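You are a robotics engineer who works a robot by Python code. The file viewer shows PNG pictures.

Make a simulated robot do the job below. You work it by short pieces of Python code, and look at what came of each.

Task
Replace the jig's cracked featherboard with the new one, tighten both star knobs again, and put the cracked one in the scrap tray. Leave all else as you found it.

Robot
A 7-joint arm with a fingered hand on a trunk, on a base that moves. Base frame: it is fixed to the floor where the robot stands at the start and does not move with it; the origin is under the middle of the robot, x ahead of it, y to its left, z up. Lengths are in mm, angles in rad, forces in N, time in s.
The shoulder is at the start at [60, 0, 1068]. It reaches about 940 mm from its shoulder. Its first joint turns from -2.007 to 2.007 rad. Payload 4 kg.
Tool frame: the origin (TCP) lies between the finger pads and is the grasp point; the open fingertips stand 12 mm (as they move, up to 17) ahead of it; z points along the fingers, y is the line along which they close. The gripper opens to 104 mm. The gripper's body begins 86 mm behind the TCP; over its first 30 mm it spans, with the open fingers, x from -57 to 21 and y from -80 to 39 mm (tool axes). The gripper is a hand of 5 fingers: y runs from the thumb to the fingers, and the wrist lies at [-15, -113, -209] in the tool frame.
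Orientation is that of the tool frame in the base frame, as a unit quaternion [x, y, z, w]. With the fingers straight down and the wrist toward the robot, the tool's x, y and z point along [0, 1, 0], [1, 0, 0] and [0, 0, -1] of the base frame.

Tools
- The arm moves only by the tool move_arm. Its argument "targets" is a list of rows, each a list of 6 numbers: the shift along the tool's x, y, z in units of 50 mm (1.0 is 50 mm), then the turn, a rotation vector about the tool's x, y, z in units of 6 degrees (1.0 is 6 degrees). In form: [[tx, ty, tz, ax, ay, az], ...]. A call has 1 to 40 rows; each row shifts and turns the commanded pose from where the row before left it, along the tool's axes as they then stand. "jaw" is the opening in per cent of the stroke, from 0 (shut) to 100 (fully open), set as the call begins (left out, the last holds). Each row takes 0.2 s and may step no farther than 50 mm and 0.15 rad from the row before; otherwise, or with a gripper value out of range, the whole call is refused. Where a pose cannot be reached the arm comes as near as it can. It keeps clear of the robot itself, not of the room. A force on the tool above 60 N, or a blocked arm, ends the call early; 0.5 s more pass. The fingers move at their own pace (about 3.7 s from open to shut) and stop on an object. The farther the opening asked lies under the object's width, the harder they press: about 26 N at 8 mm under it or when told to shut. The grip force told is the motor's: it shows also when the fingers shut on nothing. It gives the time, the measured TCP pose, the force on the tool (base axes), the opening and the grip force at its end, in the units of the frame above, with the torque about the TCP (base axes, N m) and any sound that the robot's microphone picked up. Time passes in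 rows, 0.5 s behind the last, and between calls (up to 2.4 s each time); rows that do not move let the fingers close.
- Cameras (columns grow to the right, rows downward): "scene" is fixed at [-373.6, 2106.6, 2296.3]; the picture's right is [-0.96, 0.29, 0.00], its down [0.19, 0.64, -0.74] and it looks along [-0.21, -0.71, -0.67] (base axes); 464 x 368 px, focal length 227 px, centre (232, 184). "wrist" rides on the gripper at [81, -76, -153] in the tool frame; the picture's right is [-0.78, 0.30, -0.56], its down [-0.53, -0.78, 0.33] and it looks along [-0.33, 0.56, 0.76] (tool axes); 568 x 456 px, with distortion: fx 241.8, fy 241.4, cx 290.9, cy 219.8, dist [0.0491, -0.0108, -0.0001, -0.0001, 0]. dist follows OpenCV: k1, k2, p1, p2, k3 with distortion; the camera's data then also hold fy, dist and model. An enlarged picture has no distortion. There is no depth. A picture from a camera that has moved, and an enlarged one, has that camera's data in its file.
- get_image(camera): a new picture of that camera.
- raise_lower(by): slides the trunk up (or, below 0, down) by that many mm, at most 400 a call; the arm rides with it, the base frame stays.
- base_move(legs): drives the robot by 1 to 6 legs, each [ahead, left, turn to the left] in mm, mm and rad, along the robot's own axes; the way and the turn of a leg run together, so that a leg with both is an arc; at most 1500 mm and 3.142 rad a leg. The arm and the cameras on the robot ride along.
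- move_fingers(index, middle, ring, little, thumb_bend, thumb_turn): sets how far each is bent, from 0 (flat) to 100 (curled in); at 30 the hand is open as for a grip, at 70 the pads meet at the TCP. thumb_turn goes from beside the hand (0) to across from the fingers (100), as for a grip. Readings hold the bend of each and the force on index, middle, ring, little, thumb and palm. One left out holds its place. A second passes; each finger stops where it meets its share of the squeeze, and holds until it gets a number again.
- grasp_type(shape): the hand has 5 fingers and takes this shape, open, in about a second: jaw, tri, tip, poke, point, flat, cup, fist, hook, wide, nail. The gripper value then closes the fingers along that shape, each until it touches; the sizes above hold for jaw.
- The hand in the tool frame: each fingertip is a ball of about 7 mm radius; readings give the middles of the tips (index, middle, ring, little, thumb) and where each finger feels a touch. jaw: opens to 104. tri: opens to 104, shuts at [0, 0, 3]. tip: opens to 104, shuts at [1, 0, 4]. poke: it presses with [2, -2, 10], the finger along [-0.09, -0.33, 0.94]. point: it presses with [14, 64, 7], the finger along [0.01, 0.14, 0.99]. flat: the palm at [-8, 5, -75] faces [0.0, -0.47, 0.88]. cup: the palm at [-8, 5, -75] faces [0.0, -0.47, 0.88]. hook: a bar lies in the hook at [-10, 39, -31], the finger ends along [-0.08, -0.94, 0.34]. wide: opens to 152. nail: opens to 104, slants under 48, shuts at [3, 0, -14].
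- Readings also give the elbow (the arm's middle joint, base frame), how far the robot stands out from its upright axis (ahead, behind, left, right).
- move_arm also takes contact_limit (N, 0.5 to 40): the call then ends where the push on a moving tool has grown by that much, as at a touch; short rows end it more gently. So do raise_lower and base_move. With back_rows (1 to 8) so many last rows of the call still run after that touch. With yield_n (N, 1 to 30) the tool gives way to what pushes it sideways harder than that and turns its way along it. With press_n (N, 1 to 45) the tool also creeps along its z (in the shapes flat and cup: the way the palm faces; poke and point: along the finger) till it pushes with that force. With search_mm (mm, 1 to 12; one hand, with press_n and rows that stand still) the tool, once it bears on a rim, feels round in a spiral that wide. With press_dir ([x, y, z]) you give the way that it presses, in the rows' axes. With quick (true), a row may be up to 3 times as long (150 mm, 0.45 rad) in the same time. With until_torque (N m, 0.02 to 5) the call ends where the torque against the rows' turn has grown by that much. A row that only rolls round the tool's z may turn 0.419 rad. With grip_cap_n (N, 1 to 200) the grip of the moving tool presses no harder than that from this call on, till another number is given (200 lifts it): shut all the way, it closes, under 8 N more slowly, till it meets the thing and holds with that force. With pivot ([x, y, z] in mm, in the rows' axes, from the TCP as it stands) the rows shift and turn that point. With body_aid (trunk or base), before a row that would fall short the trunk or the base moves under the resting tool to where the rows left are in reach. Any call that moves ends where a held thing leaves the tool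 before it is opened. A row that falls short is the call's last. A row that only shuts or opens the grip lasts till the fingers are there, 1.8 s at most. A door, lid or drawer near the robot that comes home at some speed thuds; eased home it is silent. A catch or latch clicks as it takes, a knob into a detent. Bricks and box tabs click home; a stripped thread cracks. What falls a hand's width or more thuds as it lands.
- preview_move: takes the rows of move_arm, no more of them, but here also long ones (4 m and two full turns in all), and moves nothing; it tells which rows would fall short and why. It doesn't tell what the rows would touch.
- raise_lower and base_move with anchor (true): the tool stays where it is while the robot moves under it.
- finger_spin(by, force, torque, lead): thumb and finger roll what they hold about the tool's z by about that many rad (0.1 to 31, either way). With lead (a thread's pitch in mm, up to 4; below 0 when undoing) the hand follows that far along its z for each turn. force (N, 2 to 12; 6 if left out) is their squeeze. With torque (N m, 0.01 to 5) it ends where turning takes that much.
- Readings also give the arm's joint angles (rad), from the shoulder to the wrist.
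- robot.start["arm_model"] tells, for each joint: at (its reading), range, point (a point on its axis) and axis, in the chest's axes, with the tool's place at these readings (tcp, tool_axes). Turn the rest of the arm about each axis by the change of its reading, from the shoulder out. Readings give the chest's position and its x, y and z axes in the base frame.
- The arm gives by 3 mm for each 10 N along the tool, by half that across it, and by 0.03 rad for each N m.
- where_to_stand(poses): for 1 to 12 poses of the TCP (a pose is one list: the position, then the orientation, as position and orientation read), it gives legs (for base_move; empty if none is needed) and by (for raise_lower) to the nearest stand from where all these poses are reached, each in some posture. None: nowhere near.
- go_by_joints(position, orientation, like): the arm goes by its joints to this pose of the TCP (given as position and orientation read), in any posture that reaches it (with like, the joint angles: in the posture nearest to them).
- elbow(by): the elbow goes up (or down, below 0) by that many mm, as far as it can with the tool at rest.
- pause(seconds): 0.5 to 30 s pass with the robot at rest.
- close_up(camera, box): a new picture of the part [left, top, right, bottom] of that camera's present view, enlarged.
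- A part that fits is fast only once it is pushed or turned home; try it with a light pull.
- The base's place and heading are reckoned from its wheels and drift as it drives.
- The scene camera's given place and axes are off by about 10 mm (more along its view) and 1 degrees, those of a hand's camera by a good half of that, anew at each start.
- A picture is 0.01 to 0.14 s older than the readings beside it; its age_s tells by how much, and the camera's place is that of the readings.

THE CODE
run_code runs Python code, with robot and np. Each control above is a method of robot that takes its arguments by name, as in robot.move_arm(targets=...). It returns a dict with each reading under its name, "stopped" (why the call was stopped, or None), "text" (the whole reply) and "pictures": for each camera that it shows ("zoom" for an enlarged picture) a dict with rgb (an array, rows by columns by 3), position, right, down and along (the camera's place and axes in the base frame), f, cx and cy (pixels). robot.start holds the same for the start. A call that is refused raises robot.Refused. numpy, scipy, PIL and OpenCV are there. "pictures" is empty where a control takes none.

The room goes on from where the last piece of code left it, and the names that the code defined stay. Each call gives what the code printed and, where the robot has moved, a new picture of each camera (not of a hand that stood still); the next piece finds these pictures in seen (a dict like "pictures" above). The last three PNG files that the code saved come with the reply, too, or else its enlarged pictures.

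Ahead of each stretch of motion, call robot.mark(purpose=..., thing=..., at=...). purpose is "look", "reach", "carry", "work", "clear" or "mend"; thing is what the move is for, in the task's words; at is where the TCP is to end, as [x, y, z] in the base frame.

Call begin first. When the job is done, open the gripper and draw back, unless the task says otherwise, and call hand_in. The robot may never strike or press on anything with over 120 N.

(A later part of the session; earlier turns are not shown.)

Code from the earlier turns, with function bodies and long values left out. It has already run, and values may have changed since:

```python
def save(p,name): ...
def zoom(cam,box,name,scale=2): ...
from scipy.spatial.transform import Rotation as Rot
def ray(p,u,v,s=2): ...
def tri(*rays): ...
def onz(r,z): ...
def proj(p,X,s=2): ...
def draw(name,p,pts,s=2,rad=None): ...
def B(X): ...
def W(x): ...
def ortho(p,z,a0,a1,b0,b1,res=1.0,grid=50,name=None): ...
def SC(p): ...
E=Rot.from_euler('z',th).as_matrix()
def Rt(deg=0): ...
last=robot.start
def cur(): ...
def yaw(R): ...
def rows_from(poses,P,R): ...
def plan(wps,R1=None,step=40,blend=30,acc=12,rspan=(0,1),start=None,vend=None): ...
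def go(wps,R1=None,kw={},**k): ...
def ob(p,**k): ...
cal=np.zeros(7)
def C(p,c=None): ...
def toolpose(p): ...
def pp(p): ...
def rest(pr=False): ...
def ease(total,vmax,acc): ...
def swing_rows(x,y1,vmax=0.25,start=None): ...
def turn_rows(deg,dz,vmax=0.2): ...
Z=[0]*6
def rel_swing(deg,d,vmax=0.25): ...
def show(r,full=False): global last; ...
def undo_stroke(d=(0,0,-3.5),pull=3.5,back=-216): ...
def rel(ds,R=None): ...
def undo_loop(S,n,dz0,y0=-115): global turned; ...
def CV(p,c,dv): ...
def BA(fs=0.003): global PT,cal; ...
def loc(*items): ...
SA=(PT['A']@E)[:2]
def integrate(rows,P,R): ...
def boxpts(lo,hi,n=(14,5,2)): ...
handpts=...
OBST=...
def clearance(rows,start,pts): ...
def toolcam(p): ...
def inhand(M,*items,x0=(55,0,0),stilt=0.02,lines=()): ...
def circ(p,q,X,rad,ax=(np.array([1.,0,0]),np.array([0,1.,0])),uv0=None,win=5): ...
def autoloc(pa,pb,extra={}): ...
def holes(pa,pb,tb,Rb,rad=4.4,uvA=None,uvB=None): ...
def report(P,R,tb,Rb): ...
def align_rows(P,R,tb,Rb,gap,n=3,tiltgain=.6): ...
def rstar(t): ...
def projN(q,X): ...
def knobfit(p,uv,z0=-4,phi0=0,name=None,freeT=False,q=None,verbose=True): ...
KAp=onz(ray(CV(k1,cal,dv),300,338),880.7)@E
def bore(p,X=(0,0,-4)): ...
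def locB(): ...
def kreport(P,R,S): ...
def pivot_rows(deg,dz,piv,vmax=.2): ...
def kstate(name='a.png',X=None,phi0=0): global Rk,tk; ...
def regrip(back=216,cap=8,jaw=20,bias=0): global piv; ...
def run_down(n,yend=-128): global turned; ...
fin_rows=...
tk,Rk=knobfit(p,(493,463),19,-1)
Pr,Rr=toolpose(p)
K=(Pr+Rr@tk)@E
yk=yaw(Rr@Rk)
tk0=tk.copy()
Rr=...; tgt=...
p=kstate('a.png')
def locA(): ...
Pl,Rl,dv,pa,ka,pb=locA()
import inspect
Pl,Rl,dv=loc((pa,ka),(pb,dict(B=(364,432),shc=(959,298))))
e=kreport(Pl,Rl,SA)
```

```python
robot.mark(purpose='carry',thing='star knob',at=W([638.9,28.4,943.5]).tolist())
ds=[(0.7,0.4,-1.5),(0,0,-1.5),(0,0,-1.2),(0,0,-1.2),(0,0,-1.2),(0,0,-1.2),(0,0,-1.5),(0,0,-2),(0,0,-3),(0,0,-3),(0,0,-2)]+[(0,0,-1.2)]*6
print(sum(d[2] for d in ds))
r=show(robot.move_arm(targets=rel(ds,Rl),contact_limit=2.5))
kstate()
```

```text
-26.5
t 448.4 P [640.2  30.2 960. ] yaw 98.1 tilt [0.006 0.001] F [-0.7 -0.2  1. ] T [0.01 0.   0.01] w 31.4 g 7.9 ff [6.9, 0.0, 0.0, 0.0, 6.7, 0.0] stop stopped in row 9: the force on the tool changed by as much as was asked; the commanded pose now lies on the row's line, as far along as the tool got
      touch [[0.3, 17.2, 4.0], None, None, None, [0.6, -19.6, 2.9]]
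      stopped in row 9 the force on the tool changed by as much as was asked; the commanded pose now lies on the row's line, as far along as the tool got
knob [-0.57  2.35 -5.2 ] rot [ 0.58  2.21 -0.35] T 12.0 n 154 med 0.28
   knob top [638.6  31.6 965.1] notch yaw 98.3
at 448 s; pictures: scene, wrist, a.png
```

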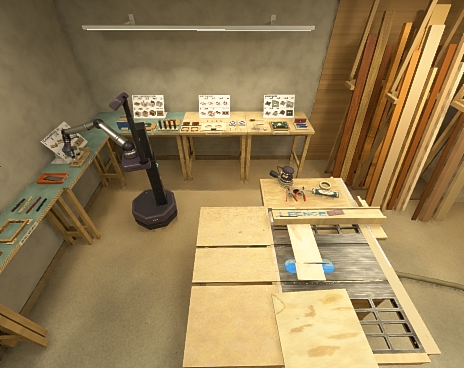

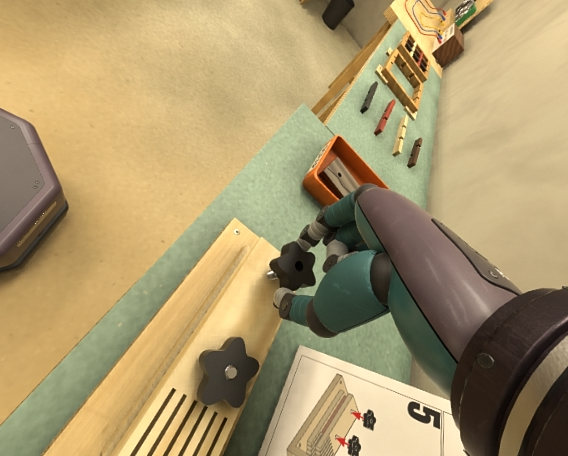

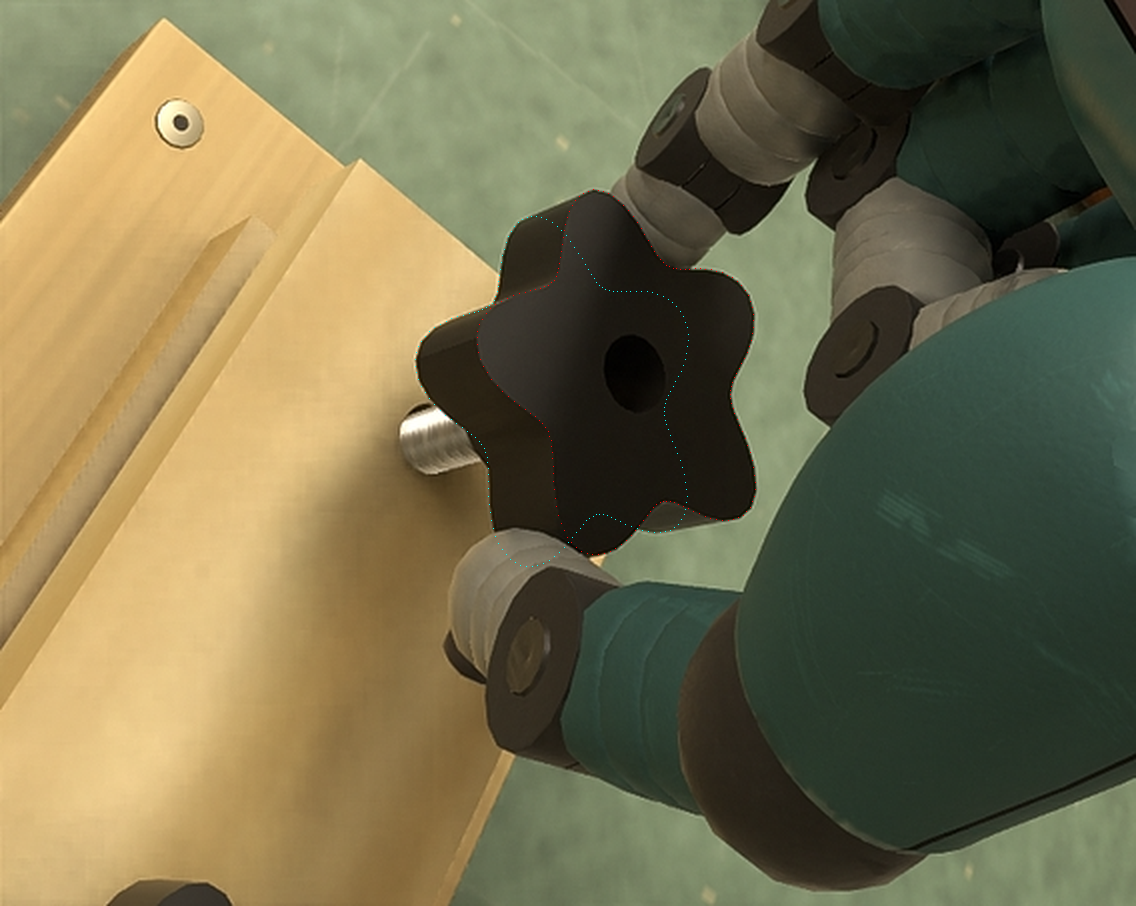

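```python
print(PT.keys()); print(ka, pa.keys())
for i in range(2):
    out=locA()
print(out if not isinstance(out,tuple) else len(out))
```

```text
dict_keys(['A', 'B', 'baseFL', 'cb', 'cross', 'ct', 'knot', 'p1', 'p2', 'sBL', 'sFL', 'sFR', 'shc', 'tipB', 'tipF', 'top2', 'topFL', 'sBR'])
{'sFL': array([341.62194337, 392.36974416])} dict_keys(['position', 'right', 'down', 'along', 'f', 'cx', 'cy', 'age_s', 'rgb'])
[348.08618212 374.39194149] 3.9814120979285237 0.23242823494695639
loc P [639.58  29.6  960.3 ] yaw 97.92 tilt [0.0067 0.0014] res [ 1.5  0.   0.5  0.1 -0.3 -0.2  0.2  0.1]
{'B': array([372.2, 457. ]), 'shc': array([976.3, 309.8])}
[348.09813047 374.39394838] 3.981274965081174 0.25193847018134086
loc P [639.58  29.6  960.3 ] yaw 97.92 tilt [0.0067 0.0014] res [ 1.5  0.   0.5  0.1 -0.3 -0.2  0.2  0.1]
{'B': array([372.3, 457. ]), 'shc': array([976.3, 309.8])}
6
at 448 s; pictures: b.png, c.png
```

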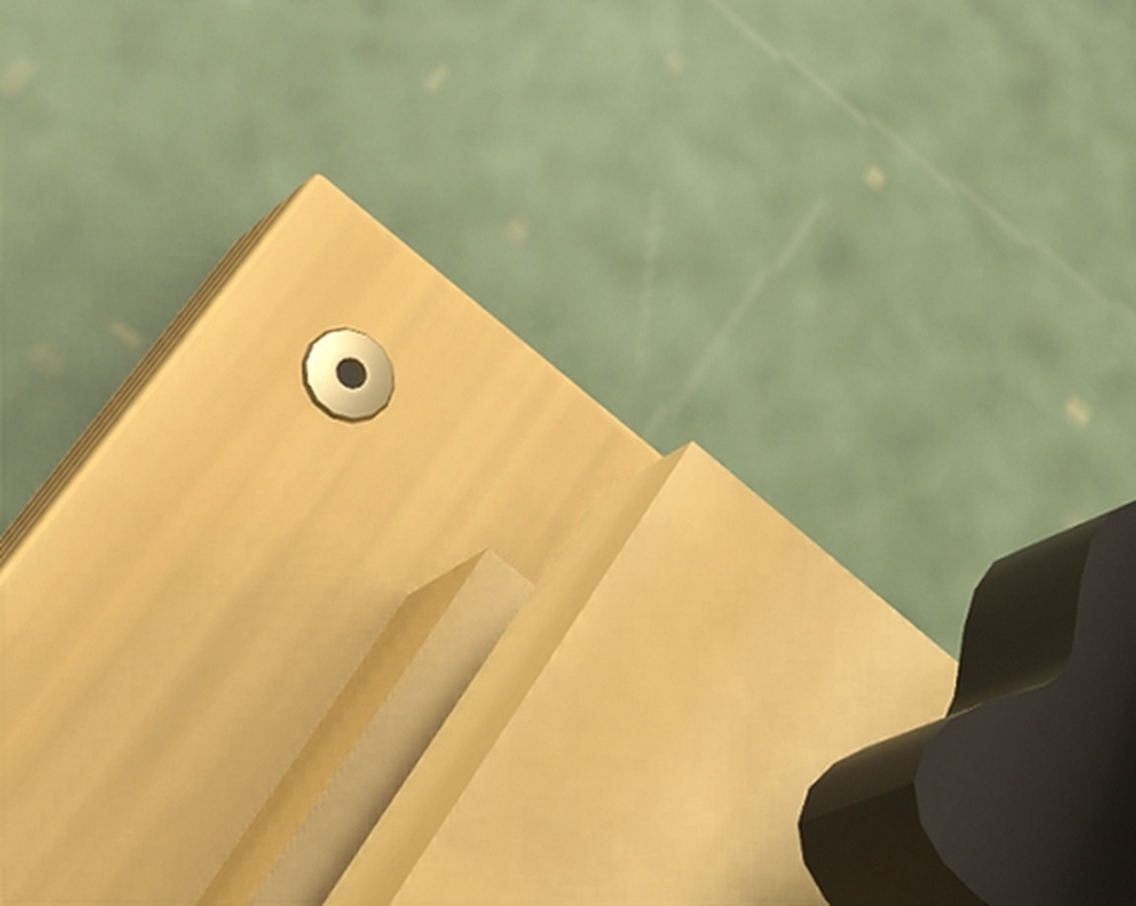

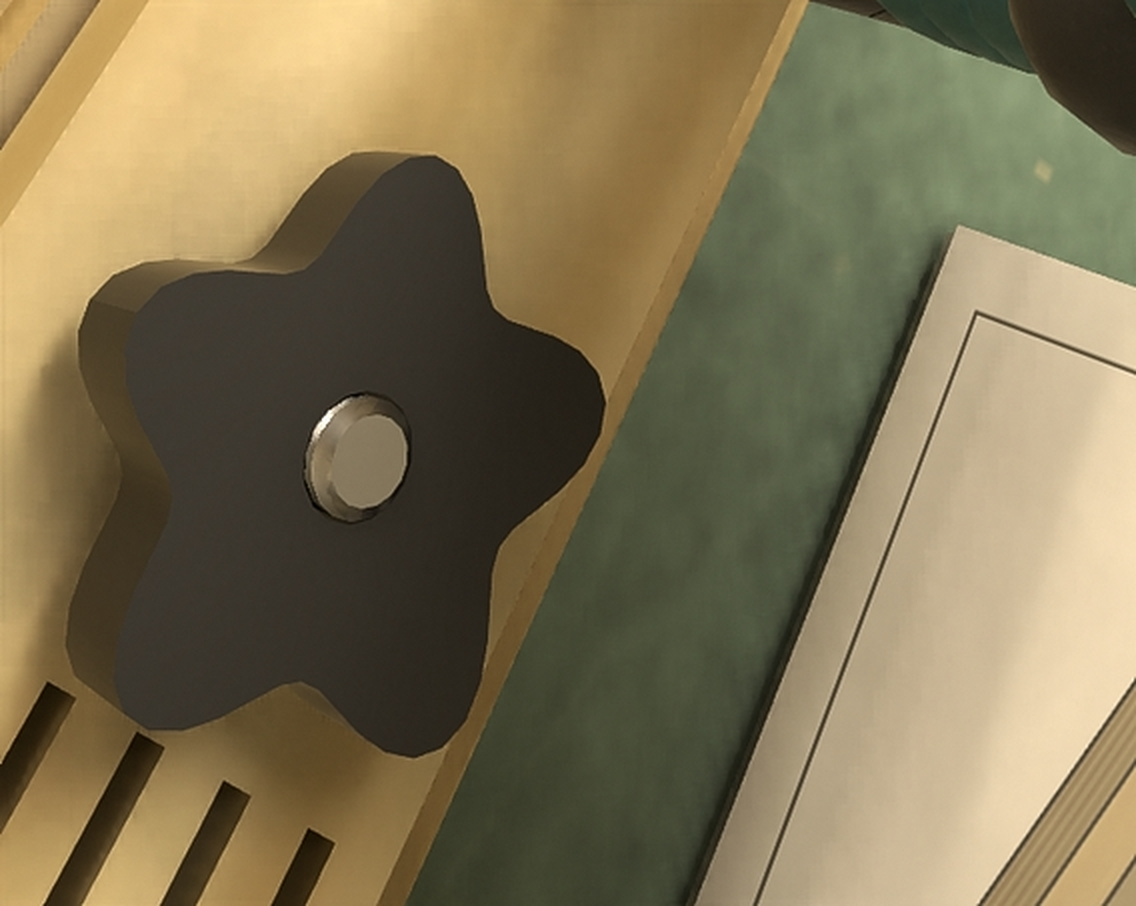

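```python
P_,R_,dv,pa,ka,pb=out
Pl,Rl,dv=loc((pa,ka),(pb,dict(B=(371.5,462),shc=(976.5,313)))); e=kreport(Pl,Rl,SA)
r=robot.pause(seconds=1); show(r)
```

```text
loc P [639.63  29.92 959.8 ] yaw 97.96 tilt [0.0072 0.0015] res [ 1.7  0.4 -0.2 -0.  -0.5  0.1  0.1  0.3 -0.1 -0.1  0.1 -0.2]
bore-stud [ 0.39  1.67 -0.18] top [639.83  32.32 965.01] knob tilt [-0.029 -0.014] notch yaw 98.3
t 449.4 P [640.1  30.2 960. ] yaw 98.1 tilt [0.006 0.001] F [-0.2  0.2  1. ] T [0.02 0.03 0.05] w 31.4 g 8.0 ff [7.0, 0.1, 0.0, 0.0, 6.6, 0.1] stop None
      touch [[0.0, 17.5, 4.1], None, None, None, [0.3, -19.3, 3.5]]
at 449 s; pictures: scene, wrist
```

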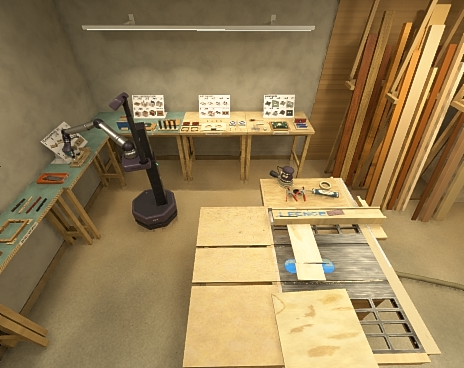

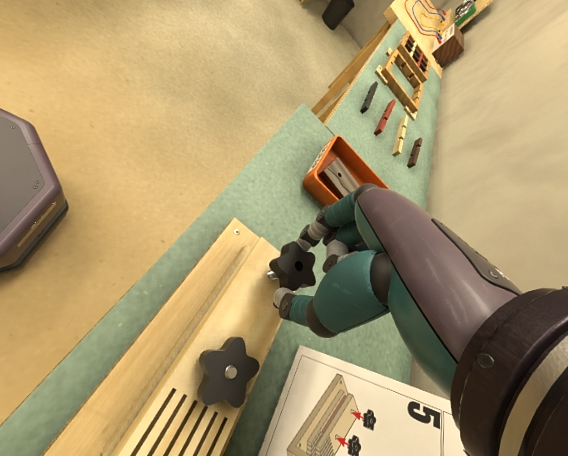

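```python
ds=[(-0.4,-0.9,0.2),(-0.4,-0.8,0),(0,0,-0.5),(0,0,-1.0),(0,0,-1.2),(0,0,-1.5),(0,0,-2),(0,0,-3),(0,0,-3),(0,0,-2)]+[(0,0,-1.2)]*5
print(sum(d[2] for d in ds))
r=show(robot.move_arm(targets=rel(ds,Rl),contact_limit=2.5))
kstate()
```

```text
-20.0
t 452.7 P [638.8  28.9 943.4] yaw 98.1 tilt [ 0.004 -0.001] F [-0.9  0.8 -2.5] T [0.01 0.01 0.  ] w 32.7 g 8.1 ff [7.6, 0.1, 0.0, 0.1, 6.5, 0.0] stop stopped in row 14: the force on the tool changed by as much as was asked; the commanded pose now lies on the row's line, as far along as the tool got
      touch [[0.4, 17.2, 3.3], None, None, None, [-2.1, -19.6, 2.6]]
      stopped in row 14 the force on the tool changed by as much as was asked; the commanded pose now lies on the row's line, as far along as the tool got
knob [-0.53  1.98 -5.04] rot [-0.17  0.12 -2.49] T 12.0 n 148 med 0.26
   knob top [638.4  30.4 947.8] notch yaw 100.5
at 453 s; pictures: scene, wrist, a.png
```

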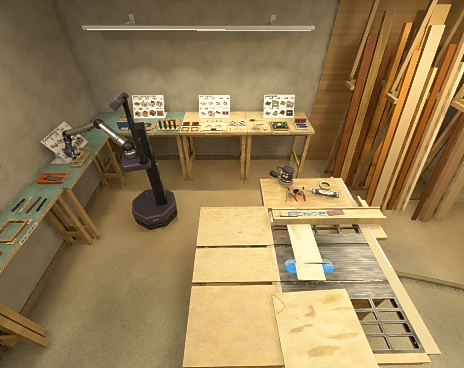

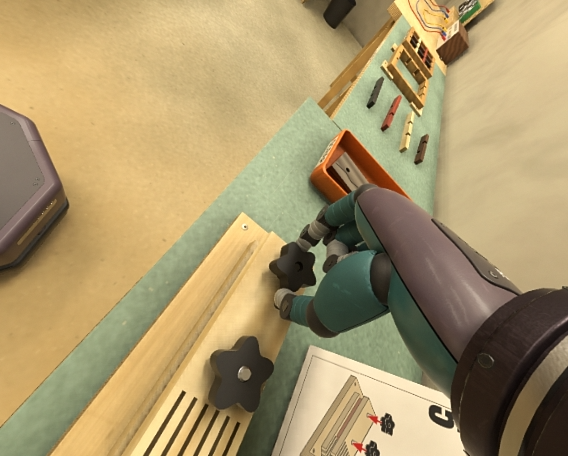

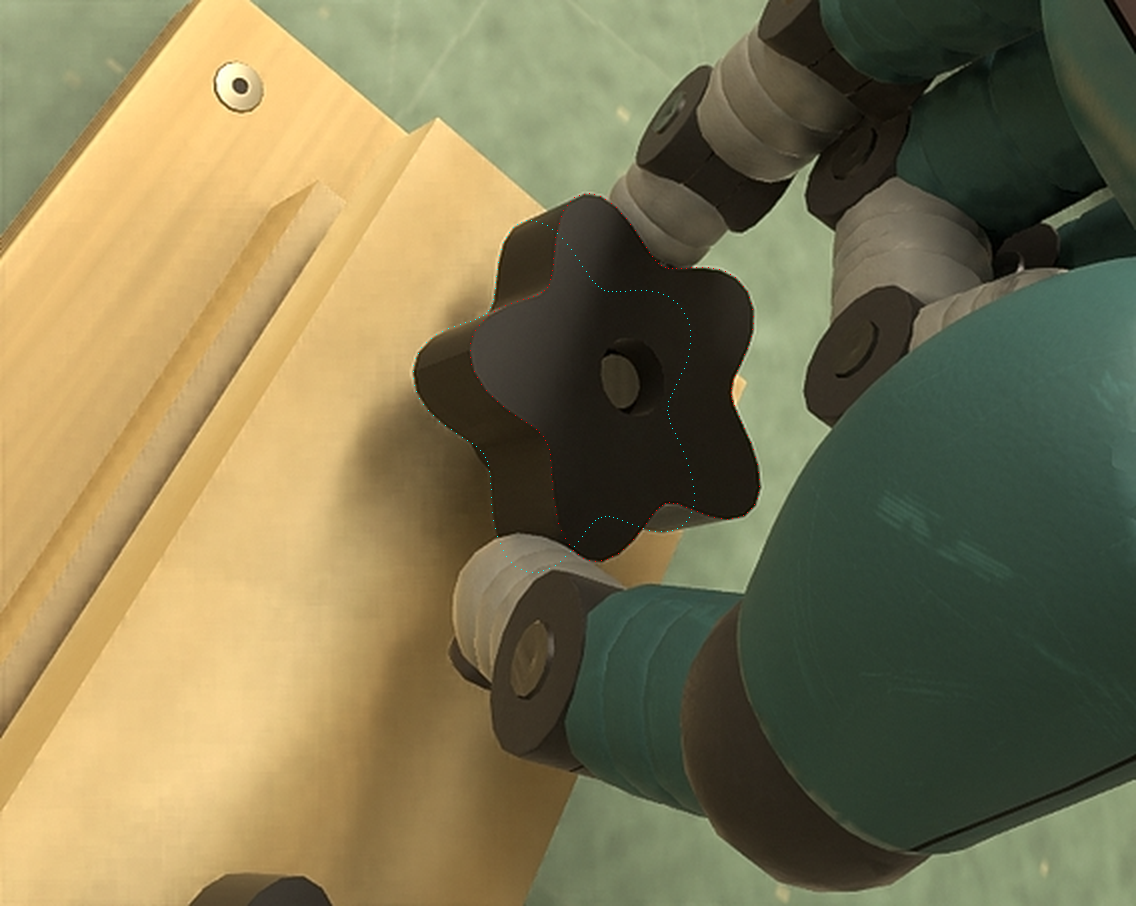

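```python
robot.mark(purpose='work',thing='star knob',at=W([638.9,30.4,939]).tolist())
y0=yaw(cur()[1]@Rk)
r=show(robot.move_arm(targets=pivot_rows(-216,-1.2,tk),until_torque=0.25))
kstate(); turned=y0-yaw(cur()[1]@Rk); print(turned)
```

```text
t 458.0 P [640.6  31.8 942.4] yaw -117.8 tilt [ 0.008 -0.003] F [ 1.7 -3.2 -1.2] T [0.   0.   0.07] w 32.3 g 7.9 ff [9.1, 0.0, 0.0, 0.0, 5.7, 0.0] stop None
      touch [[-1.7, 17.6, 3.8], None, None, None, [-0.5, -17.4, 3.3]]
knob [-0.36  2.27 -5.56] rot [-0.18 -0.65 -6.46] T 12.0 n 140 med 0.26
   knob top [639.3  29.6 947.7] notch yaw -111.5
211.88784980847555
at 458 s; pictures: scene, wrist, a.png
```

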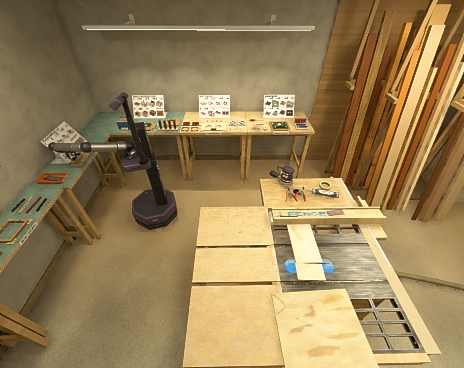

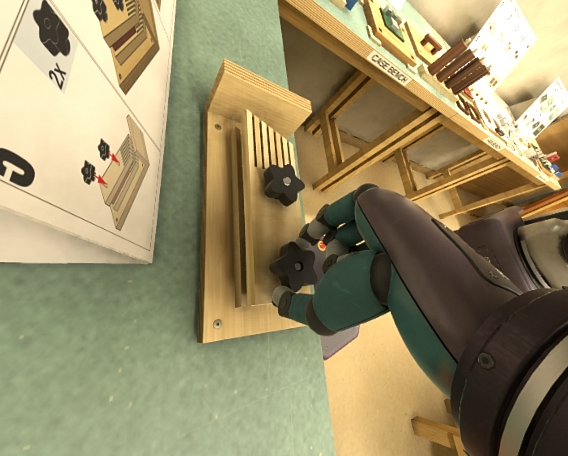

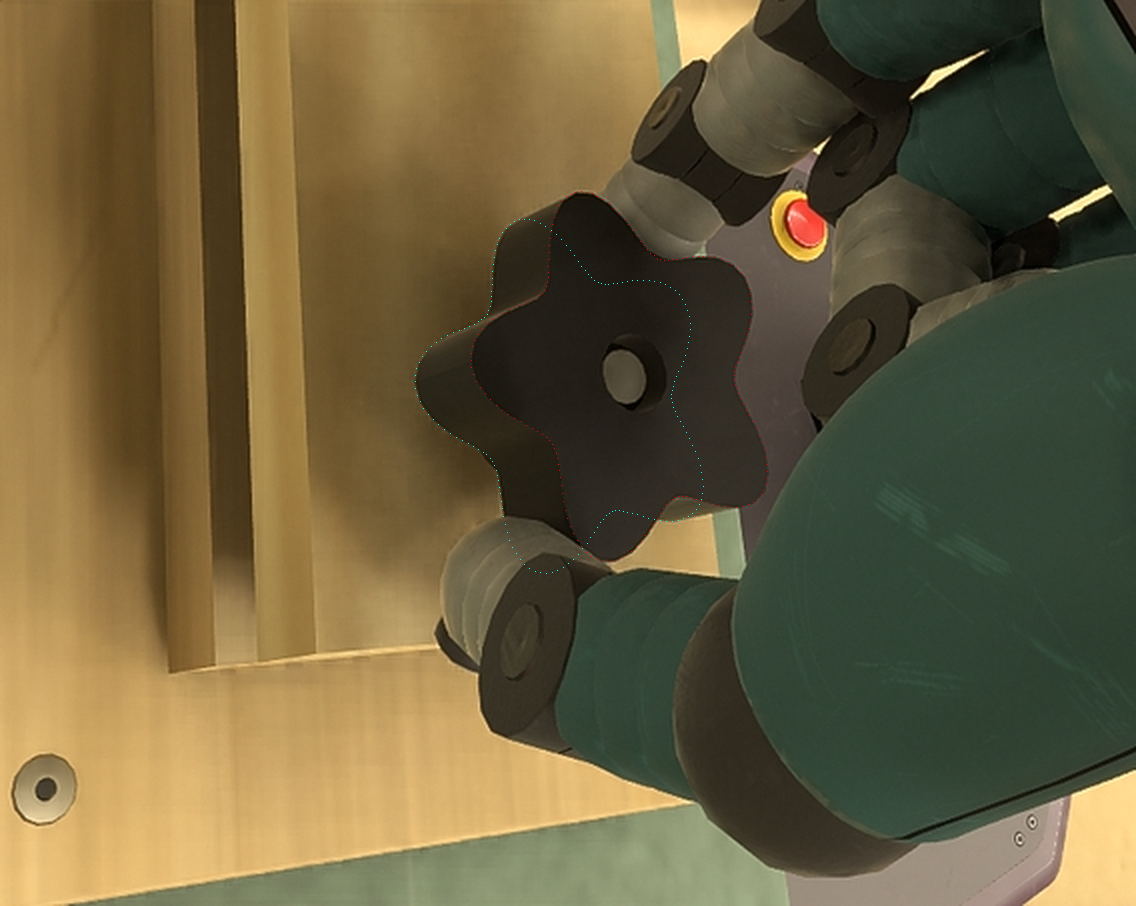

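```python
P,R=rest(); y0=yaw(R)
print(robot.preview_move(targets=rel_swing(104.5-y0,np.zeros(3)))['text'])
print(last.get('joints'), [k for k in last.keys()])
```

```text
every row is in reach
fingertips at the last pose, as now bent (base frame): [[625.0, -122.0, 938.0], [633.0, -145.0, 1000.0], [650.0, -148.0, 1007.0], [662.0, -150.0, 1012.0], [624.0, -167.0, 939.0]]
None ['stopped', 'text', 'clock', 'position', 'orientation', 'ft_force', 'wrist_torque', 'width', 'grip_force', 'shape', 'bend', 'finger forces', 'fingertips', 'touch', 'joint angles', 'elbow', "joints allow a turn about the tool's z of", 'trunk travel left (down, up)', 'robot x, y, heading', 'stands out', 'chest position', 'chest axes', 'pictures']
at 458 s; pictures: scene, wrist
```

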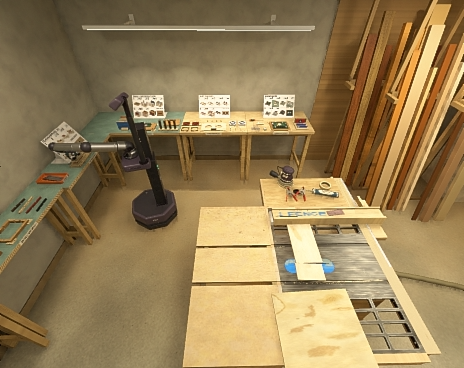

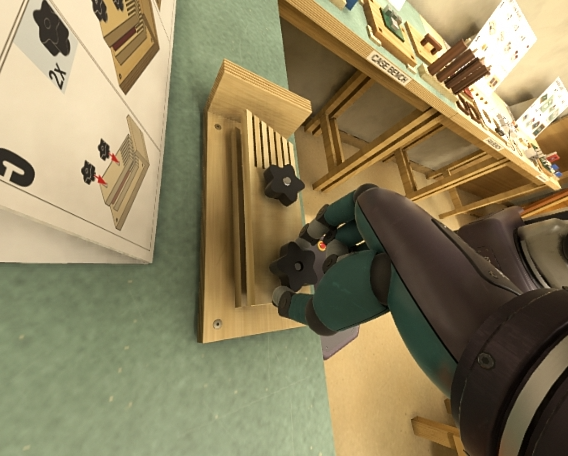

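```python
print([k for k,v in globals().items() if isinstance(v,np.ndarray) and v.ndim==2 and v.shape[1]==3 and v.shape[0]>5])
print(OBST); print(last["joints allow a turn about the tool's z of"], last['joint angles'])
```

```text
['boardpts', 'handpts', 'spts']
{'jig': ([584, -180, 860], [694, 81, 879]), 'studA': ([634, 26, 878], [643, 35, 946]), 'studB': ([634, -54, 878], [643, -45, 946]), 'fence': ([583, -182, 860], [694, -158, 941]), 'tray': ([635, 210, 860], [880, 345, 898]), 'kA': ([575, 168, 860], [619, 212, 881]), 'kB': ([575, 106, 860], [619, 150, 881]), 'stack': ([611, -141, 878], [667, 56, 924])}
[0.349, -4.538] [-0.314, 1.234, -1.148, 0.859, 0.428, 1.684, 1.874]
at 458 s; pictures: none, as the robot has not moved
```

```python
for y in (-130,-124,-118,-90,0,60,90,100,105,110):
    print(y,clearance([Z],(W([638.9,30.4,940]),Rt(y)),handpts))
```

```text
-130 {'jig': 50, 'studA': 24, 'studB': 29, 'fence': 134, 'tray': 137, 'kA': 113, 'kB': 72, 'stack': 5, 'sheet': 63, 'wall': 105}
-124 {'jig': 50, 'studA': 24, 'studB': 23, 'fence': 131, 'tray': 135, 'kA': 109, 'kB': 68, 'stack': 5, 'sheet': 75, 'wall': 113}
-118 {'jig': 50, 'studA': 24, 'studB': 19, 'fence': 130, 'tray': 133, 'kA': 106, 'kB': 65, 'stack': 5, 'sheet': 82, 'wall': 124}
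-90 {'jig': 50, 'studA': 26, 'studB': 17, 'fence': 130, 'tray': 131, 'kA': 99, 'kB': 54, 'stack': 5, 'sheet': 96, 'wall': 196}
0 {'jig': 50, 'studA': 26, 'studB': 35, 'fence': 136, 'tray': 167, 'kA': 136, 'kB': 81, 'stack': 5, 'sheet': 60, 'wall': 243}
60 {'jig': 50, 'studA': 24, 'studB': 28, 'fence': 113, 'tray': 125, 'kA': 99, 'kB': 62, 'stack': 5, 'sheet': 59, 'wall': 226}
90 {'jig': 50, 'studA': 25, 'studB': 24, 'fence': 128, 'tray': 125, 'kA': 93, 'kB': 51, 'stack': 5, 'sheet': 80, 'wall': 221}
100 {'jig': 50, 'studA': 25, 'studB': 22, 'fence': 126, 'tray': 118, 'kA': 94, 'kB': 52, 'stack': 5, 'sheet': 89, 'wall': 191}
105 {'jig': 50, 'studA': 24, 'studB': 23, 'fence': 126, 'tray': 114, 'kA': 93, 'kB': 52, 'stack': 5, 'sheet': 78, 'wall': 177}
110 {'jig': 50, 'studA': 24, 'studB': 24, 'fence': 126, 'tray': 112, 'kA': 92, 'kB': 52, 'stack': 5, 'sheet': 67, 'wall': 164}
at 458 s; pictures: none, as the robot has not moved
```

```python
print(run_down(3,yend=-121))
```

```text
t 463.2 P [639.7  29.3 944.4] yaw 104.5 tilt [0.005 0.003] F [-0.1  0.2  0.1] T [-0.01 -0.    0.02] w 52.1 g 0.1 ff [0.0, 0.1, 0.0, 0.0, 0.1, 0.0] stop None
knob [ 0.27  1.74 -4.  ] rot [-0.12  0.23 -0.5 ] T 12.0 n 157 med 0.25
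   knob top [637.8  31.  946.6] notch yaw 104.9
t 464.7 P [639.8  29.3 944.2] yaw 104.4 tilt [0.004 0.001] F [-0.1 -0.5  0.3] T [ 0.   -0.05 -0.02] w 31.0 g 10.1 ff [8.4, 0.0, 0.0, 0.0, 8.8, 0.0] stop None
      touch [[-0.1, 15.3, 3.3], None, None, None, [0.2, -19.0, 3.0]]
t 469.8 P [639.4  32.2 943. ] yaw -120.8 tilt [ 0.009 -0.007] F [ 5.  -1.7  1.8] T [-0.07  0.01  0.05] w 30.7 g 9.8 ff [11.0, 0.0, 0.1, 0.0, 9.7, 0.0] stop None
      touch [[-1.5, 17.1, 4.5], None, None, None, [0.4, -19.0, 3.5]]
knob [ 1.04  2.36 -4.7 ] rot [-0.2  -0.6  -0.57] T 12.0 n 140 med 0.26
   knob top [638.5  30.9 946.4] notch yaw -120.4
   turned 437
t 475.9 P [639.6  28.5 942.4] yaw 95.9 tilt [ 0.007 -0.003] F [0.2 0.4 0.3] T [ 0.   -0.01  0.04] w 51.8 g 0.1 ff [0.0, 0.1, 0.0, 0.1, 0.0, 0.0] stop None
knob [ 0.09  3.04 -4.49] rot [-0.31  0.28  0.19] T 12.0 n 154 med 0.27
   knob top [638.1  31.  946. ] notch yaw 95.5
t 477.0 P [638.5  29.7 941.5] yaw 95.9 tilt [ 0.007 -0.003] F [ 0.2 -1.   0.4] T [-0.02 -0.04 -0.01] w 31.3 g 10.3 ff [8.3, 0.0, 0.0, 0.1, 9.9, 0.0] stop None
      touch [[1.2, 15.6, 4.2], None, None, None, [0.0, -20.0, 2.6]]
t 481.9 P [640.1  32.6 940.3] yaw -121.0 tilt [ 0.009 -0.007] F [ 1.7 -3.5 -0.3] T [-0.02  0.01  0.06] w 30.8 g 10.6 ff [11.5, 0.0, 0.0, 0.0, 8.3, 0.0] stop None
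      touch [[0.4, 18.9, 3.7], None, None, None, [-0.1, -18.2, 2.9]]
knob [-0.09  2.69 -5.49] rot [ 0.09 -0.94 -4.12] T 12.0 n 136 med 0.26
   knob top [638.5  29.8 946. ] notch yaw -117.0
   turned 649
t 488.0 P [637.7  28.4 941.7] yaw 99.0 tilt [ 0.006 -0.001] F [-0.6 -0.3  0.1] T [ 0.01  0.01 -0.01] w 52.3 g 0.1 ff [0.0, 0.1, 0.0, 0.0, 0.1, 0.0] stop None
knob [-1.12  0.97 -4.68] rot [-0.3   0.31 -0.35] T 12.0 n 153 med 0.26
   knob top [639.9  30.8 945.5] notch yaw 99.4
t 489.4 P [637.9  28.4 941.7] yaw 99.0 tilt [0.01 0.  ] F [ 0.4 -0.5  0.2] T [ 0.02  0.01 -0.03] w 30.9 g 9.3 ff [4.6, 0.0, 0.1, 0.0, 5.1, 0.0] stop None
      touch [[1.9, 15.3, 3.7], None, None, None, [-1.5, -19.7, 3.1]]
t 494.3 P [641.   32.2 940.5] yaw -120.9 tilt [ 0.006 -0.001] F [ 0.3 -2.8  1.4] T [-0.06 -0.02  0.03] w 30.1 g 10.3 ff [10.3, 0.0, 0.0, 0.0, 6.5, 0.0] stop None
      touch [[-0.4, 16.4, 3.3], None, None, None, [0.1, -18.6, 1.4]]
knob [-1.06  2.66 -5.19] rot [ 0.08 -0.57 -3.22] T 12.0 n 127 med 0.26
   knob top [638.7  31.  944.4] notch yaw -117.6
   turned 866
done
at 494 s; pictures: scene, wrist, x.png, a.png
```

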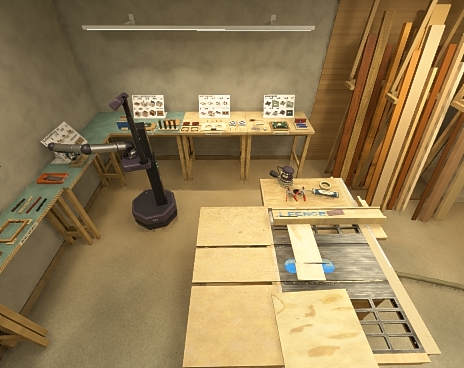

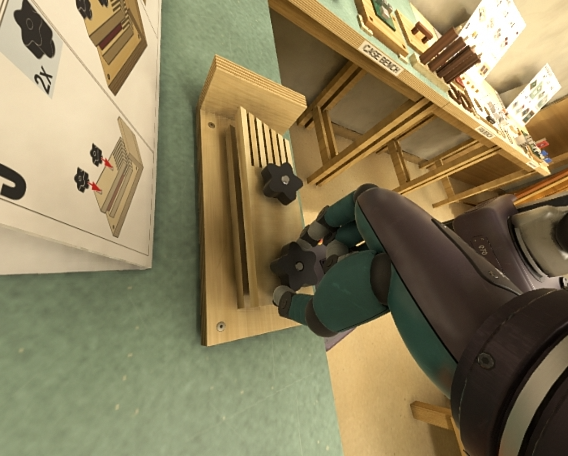

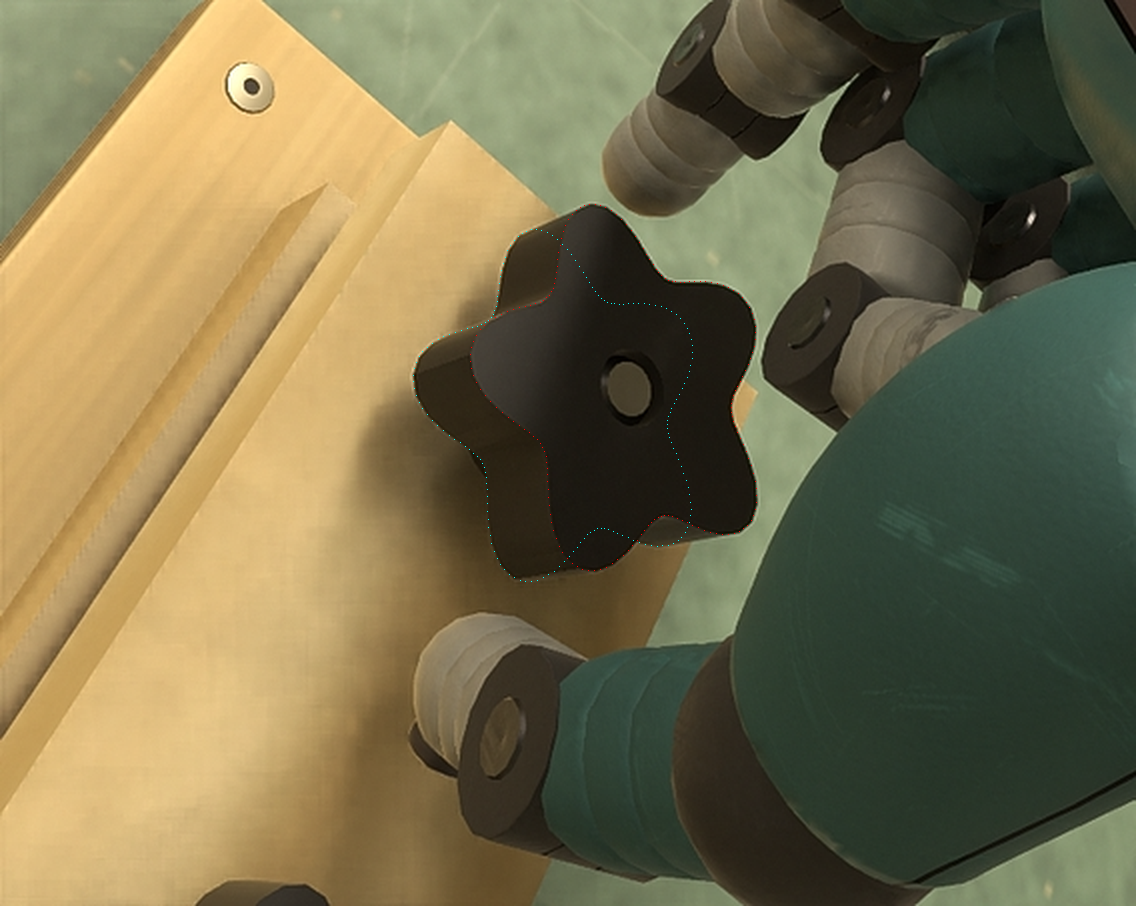

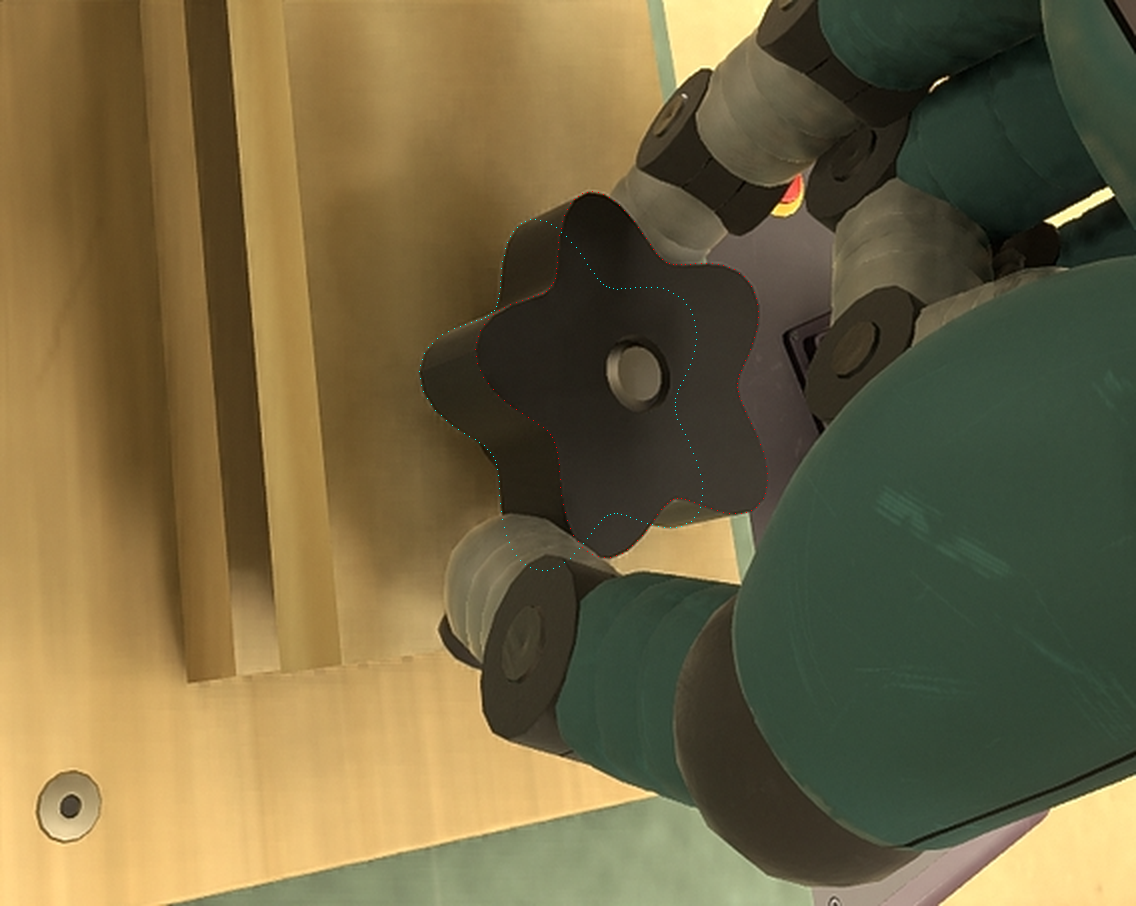

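```python
print(run_down(2,yend=-123))
```

```text
t 499.4 P [639.5  30.  942.3] yaw 98.3 tilt [0.009 0.004] F [-0.4  0.3  0.3] T [0.04 0.01 0.01] w 52.9 g 0.1 ff [0.0, 0.0, 0.0, 0.0, 0.0, 0.0] stop None
knob [-0.12  0.8  -3.19] rot [-0.16  0.36 -0.01] T 12.0 n 155 med 0.27
   knob top [638.3  29.7 945.7] notch yaw 98.3
t 500.8 P [640.2  29.6 941.5] yaw 98.3 tilt [0.007 0.004] F [ 0.3 -0.3  0.1] T [ 0.01 -0.05 -0.02] w 30.2 g 9.7 ff [9.5, 0.0, 0.0, 0.0, 10.1, 0.1] stop None
      touch [[0.8, 15.9, 3.4], None, None, None, [-0.5, -20.1, 3.5]]
t 505.9 P [638.7  31.6 940. ] yaw -123.2 tilt [ 0.008 -0.003] F [ 2.2 -2.6  0.2] T [-0.   -0.02  0.01] w 29.8 g 10.5 ff [11.2, 0.1, 0.1, 0.0, 9.4, 0.0] stop None
      touch [[0.0, 16.7, 3.9], None, None, None, [0.2, -19.5, 2.8]]
knob [ 0.74  1.53 -4.46] rot [-0.38 -0.63 -1.11] T 12.0 n 125 med 0.26
   knob top [640.3  29.5 944.7] notch yaw -122.2
   turned 1086
t 511.5 P [639.6  28.2 939.5] yaw 94.3 tilt [ 0.006 -0.001] F [ 0.2 -0.5 -0.3] T [ 0.02 -0.03  0.02] w 53.6 g 0.0 ff [0.0, 0.1, 0.0, 0.1, 0.1, 0.1] stop None
knob [-1.02  2.39 -5.42] rot [-0.2   0.27  0.24] T 12.0 n 147 med 0.26
   knob top [638.8  31.  943.8] notch yaw 94.0
t 512.7 P [639.4  29.2 938.8] yaw 94.3 tilt [0.004 0.001] F [ 0.8 -0.9  0.3] T [ 0.01 -0.02 -0.03] w 30.4 g 10.1 ff [8.9, 0.0, 0.1, 0.0, 9.5, 0.0] stop None
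      touch [[1.1, 15.9, 3.6], None, None, None, [-1.1, -19.9, 2.3]]
t 517.8 P [640.7  32.9 938.8] yaw -123.3 tilt [ 0.005 -0.005] F [ 0.2 -3.8 -1.3] T [-0.02  0.05  0.06] w 29.3 g 8.3 ff [8.1, 0.1, 0.0, 0.1, 4.4, 0.0] stop None
      touch [[-0.9, 18.6, 4.1], None, None, None, [-1.0, -17.9, 3.3]]
knob [-0.18  2.78 -5.56] rot [-0.18 -0.59 -2.27] T 12.0 n 102 med 0.26
   knob top [639.1  30.6 944.2] notch yaw -121.0
   turned 1302
done
at 518 s; pictures: scene, wrist, x.png, a.png
```

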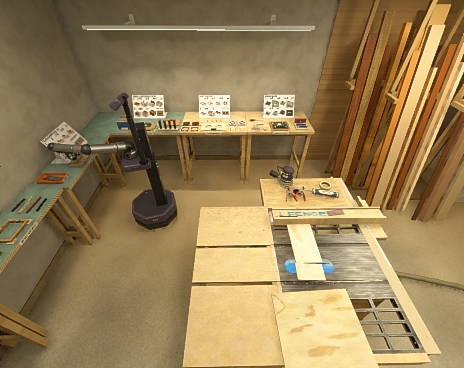

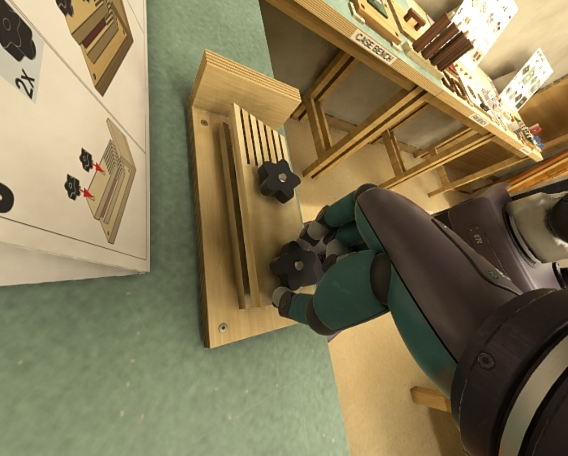

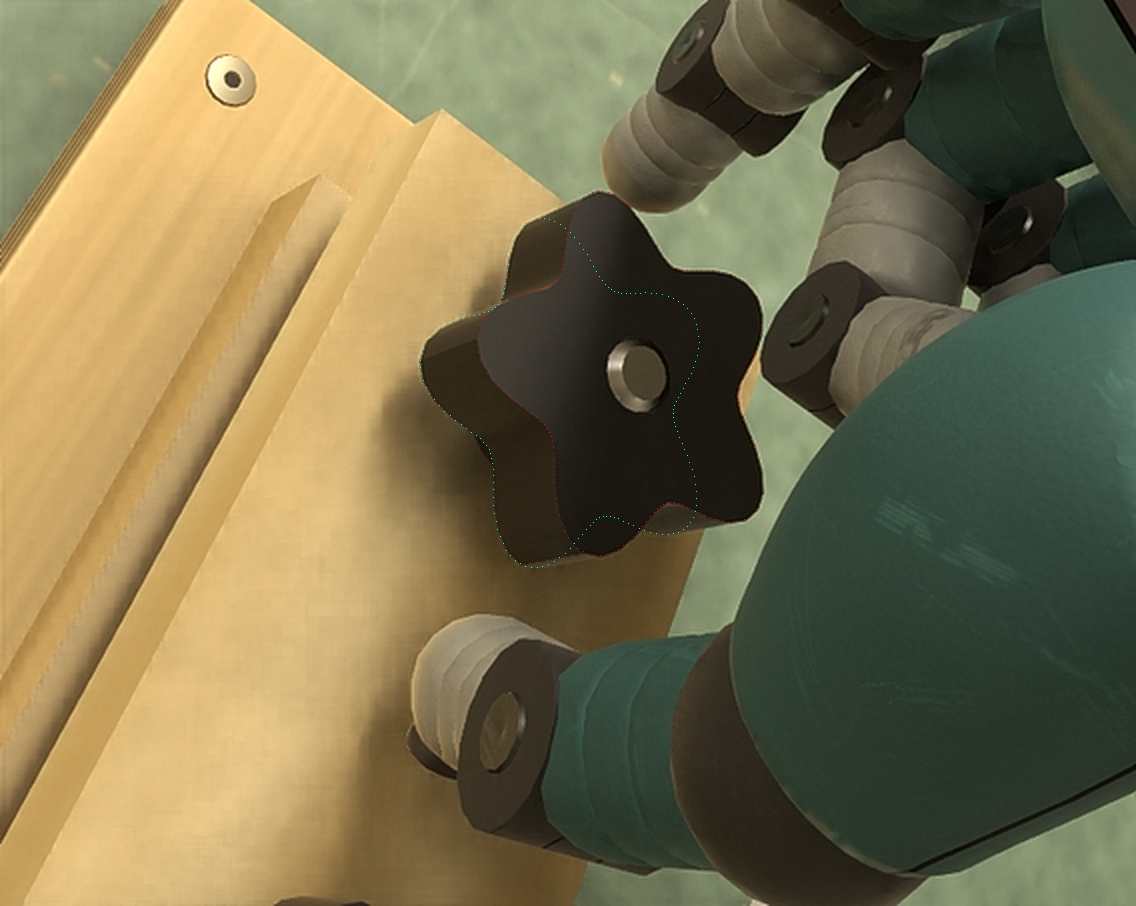

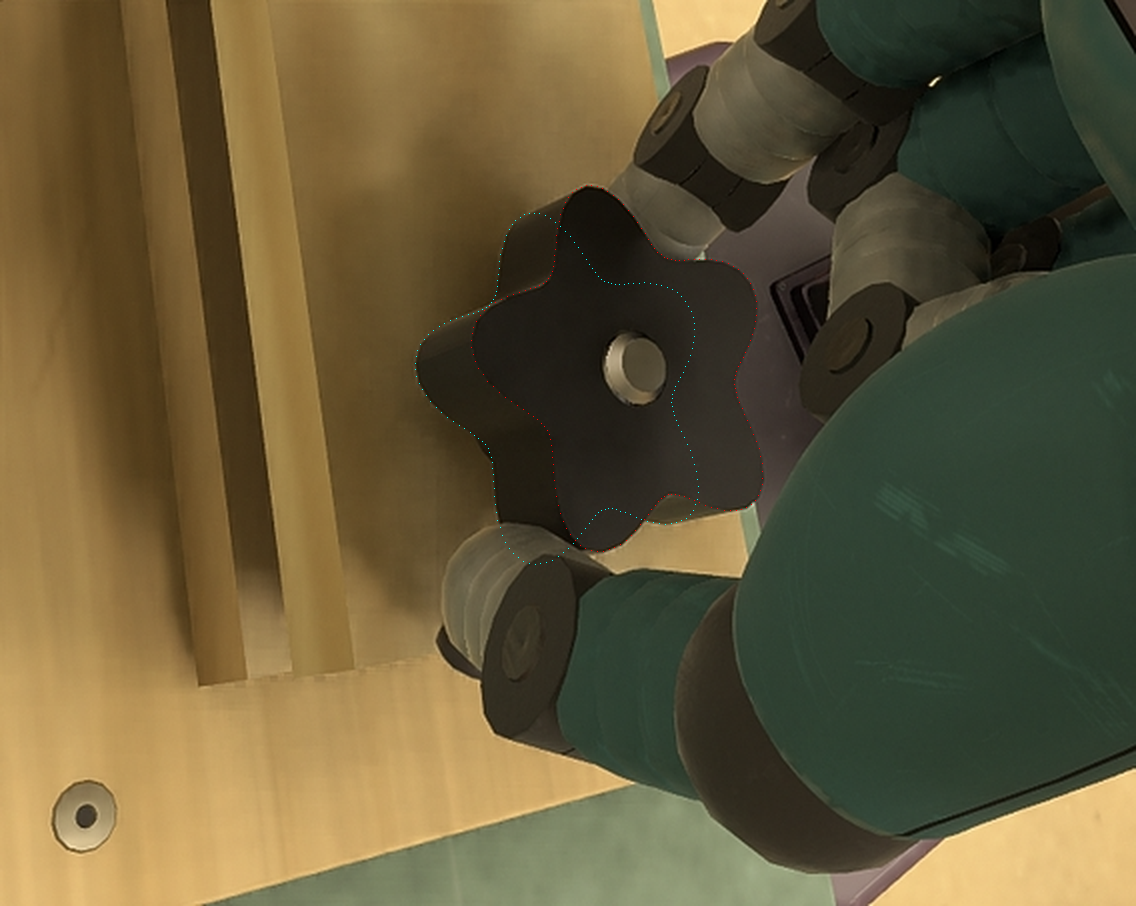

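```python
ok=regrip(cap=25,jaw=6,bias=3)
if ok:
    kstate('/tmp/x.png',piv,3); y0=yaw(cur()[1]@Rk)
    steps=[3,7]+[11]*10+[9,7,5]+[3.5]*25
    print(sum(steps), yaw(cur()[1])-sum(steps))
    r=show(robot.move_arm(targets=fin_rows(steps,piv),until_torque=0.32))
    kstate('a.png',piv,-8); turned+=y0-yaw(cur()[1]@Rk); print('turned',turned)
    print(r['text'])
```

```text
t 522.9 P [640.   29.6 941.3] yaw 98.4 tilt [0.01 0.  ] F [-0.   0.4 -0.4] T [ 0.02 -0.01  0.01] w 52.6 g 0.1 ff [0.0, 0.0, 0.0, 0.0, 0.0, 0.1] stop None
knob [ 0.5   1.19 -3.05] rot [-0.26  0.72  3.26] T 12.0 n 142 med 0.26
   knob top [637.8  31.4 942.5] notch yaw 95.1
t 524.4 P [640.6  30.2 939.4] yaw 98.2 tilt [ 0.008 -0.   ] F [ 1.1 -0.4  0.2] T [0.01 0.01 0.04] w 29.3 g 20.6 ff [11.4, 0.0, 0.1, 0.0, 12.3, 0.0] stop None
      touch [[1.1, 16.3, 3.7], None, None, None, [0.1, -19.1, 2.4]]
knob [ 1.06  1.46 -4.01] rot [-0.    0.52  3.31] T 12.0 n 134 med 0.26
   knob top [638.6  29.8 944.5] notch yaw 94.9
228.5 -130.3175215703628
t 534.0 P [639.   32.1 938.8] yaw -127.9 tilt [ 0.003 -0.007] F [0.6 1.1 0. ] T [ 0.02 -0.03  0.23] w 26.6 g 24.8 ff [25.6, 0.0, 0.0, 0.1, 24.4, 0.0] stop stopped in row 40: the torque grew by the amount asked; the commanded pose is now the measured one
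      touch [[-0.2, 17.0, 3.6], None, None, None, [0.9, -19.1, 3.4]]
      stopped in row 40 the torque grew by the amount asked; the commanded pose is now the measured one
knob [ 1.56  1.72 -4.14] rot [-0.29 -0.55  1.4 ] T 12.0 n 123 med 0.26
   knob top [639.4  31.6 943.3] notch yaw -129.4
turned 1525.786468768894
clock: 534.0
position: [623.7, -142.5, 938.8]
orientation: [0.892, -0.451, 0.002, 0.003]
ft_force: [0.9, 0.9, 0.0]
wrist_torque: [0.01, -0.03, 0.23]
width: 26.6
grip_force: 24.8
shape: tip
bend: [60.0, 100.0, 100.0, 100.0, 58.0, 100.0]
finger forces: [25.6, 0.0, 0.0, 0.1, 24.4, 0.0]
fingertips: [[-0.6, 20.1, 3.1], [-8.4, -1.8, -57.9], [-24.4, -3.4, -66.0], [-36.9, -5.4, -70.1], [0.7, -22.8, 3.0]]
touch: [[-0.2, 17.0, 3.6], -, -, -, [0.9, -19.1, 3.4]]
joint angles: [-0.264, 1.318, -1.279, 0.745, 0.599, 1.85, 1.983]
elbow: [386.8, 88.0, 1150.8]
joints allow a turn about the tool's z of: [0.175, -4.712]
trunk travel left (down, up): [-644.0, 346.0]
robot x, y, heading: [-0.7, -0.2, -0.003]
stands out: [769.0, 276.0, 276.0, 276.0]
chest position: [2.8, 1.0, 1063.3]
chest axes: [[1.0, 0.0, -0.0024], [0.0, 1.0, -0.0008], [0.0024, 0.0008, 1.0]]
stopped in row 40: the torque grew by the amount asked; the commanded pose is now the measured one
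at 534 s; pictures: scene, wrist, x.png, a.png
```

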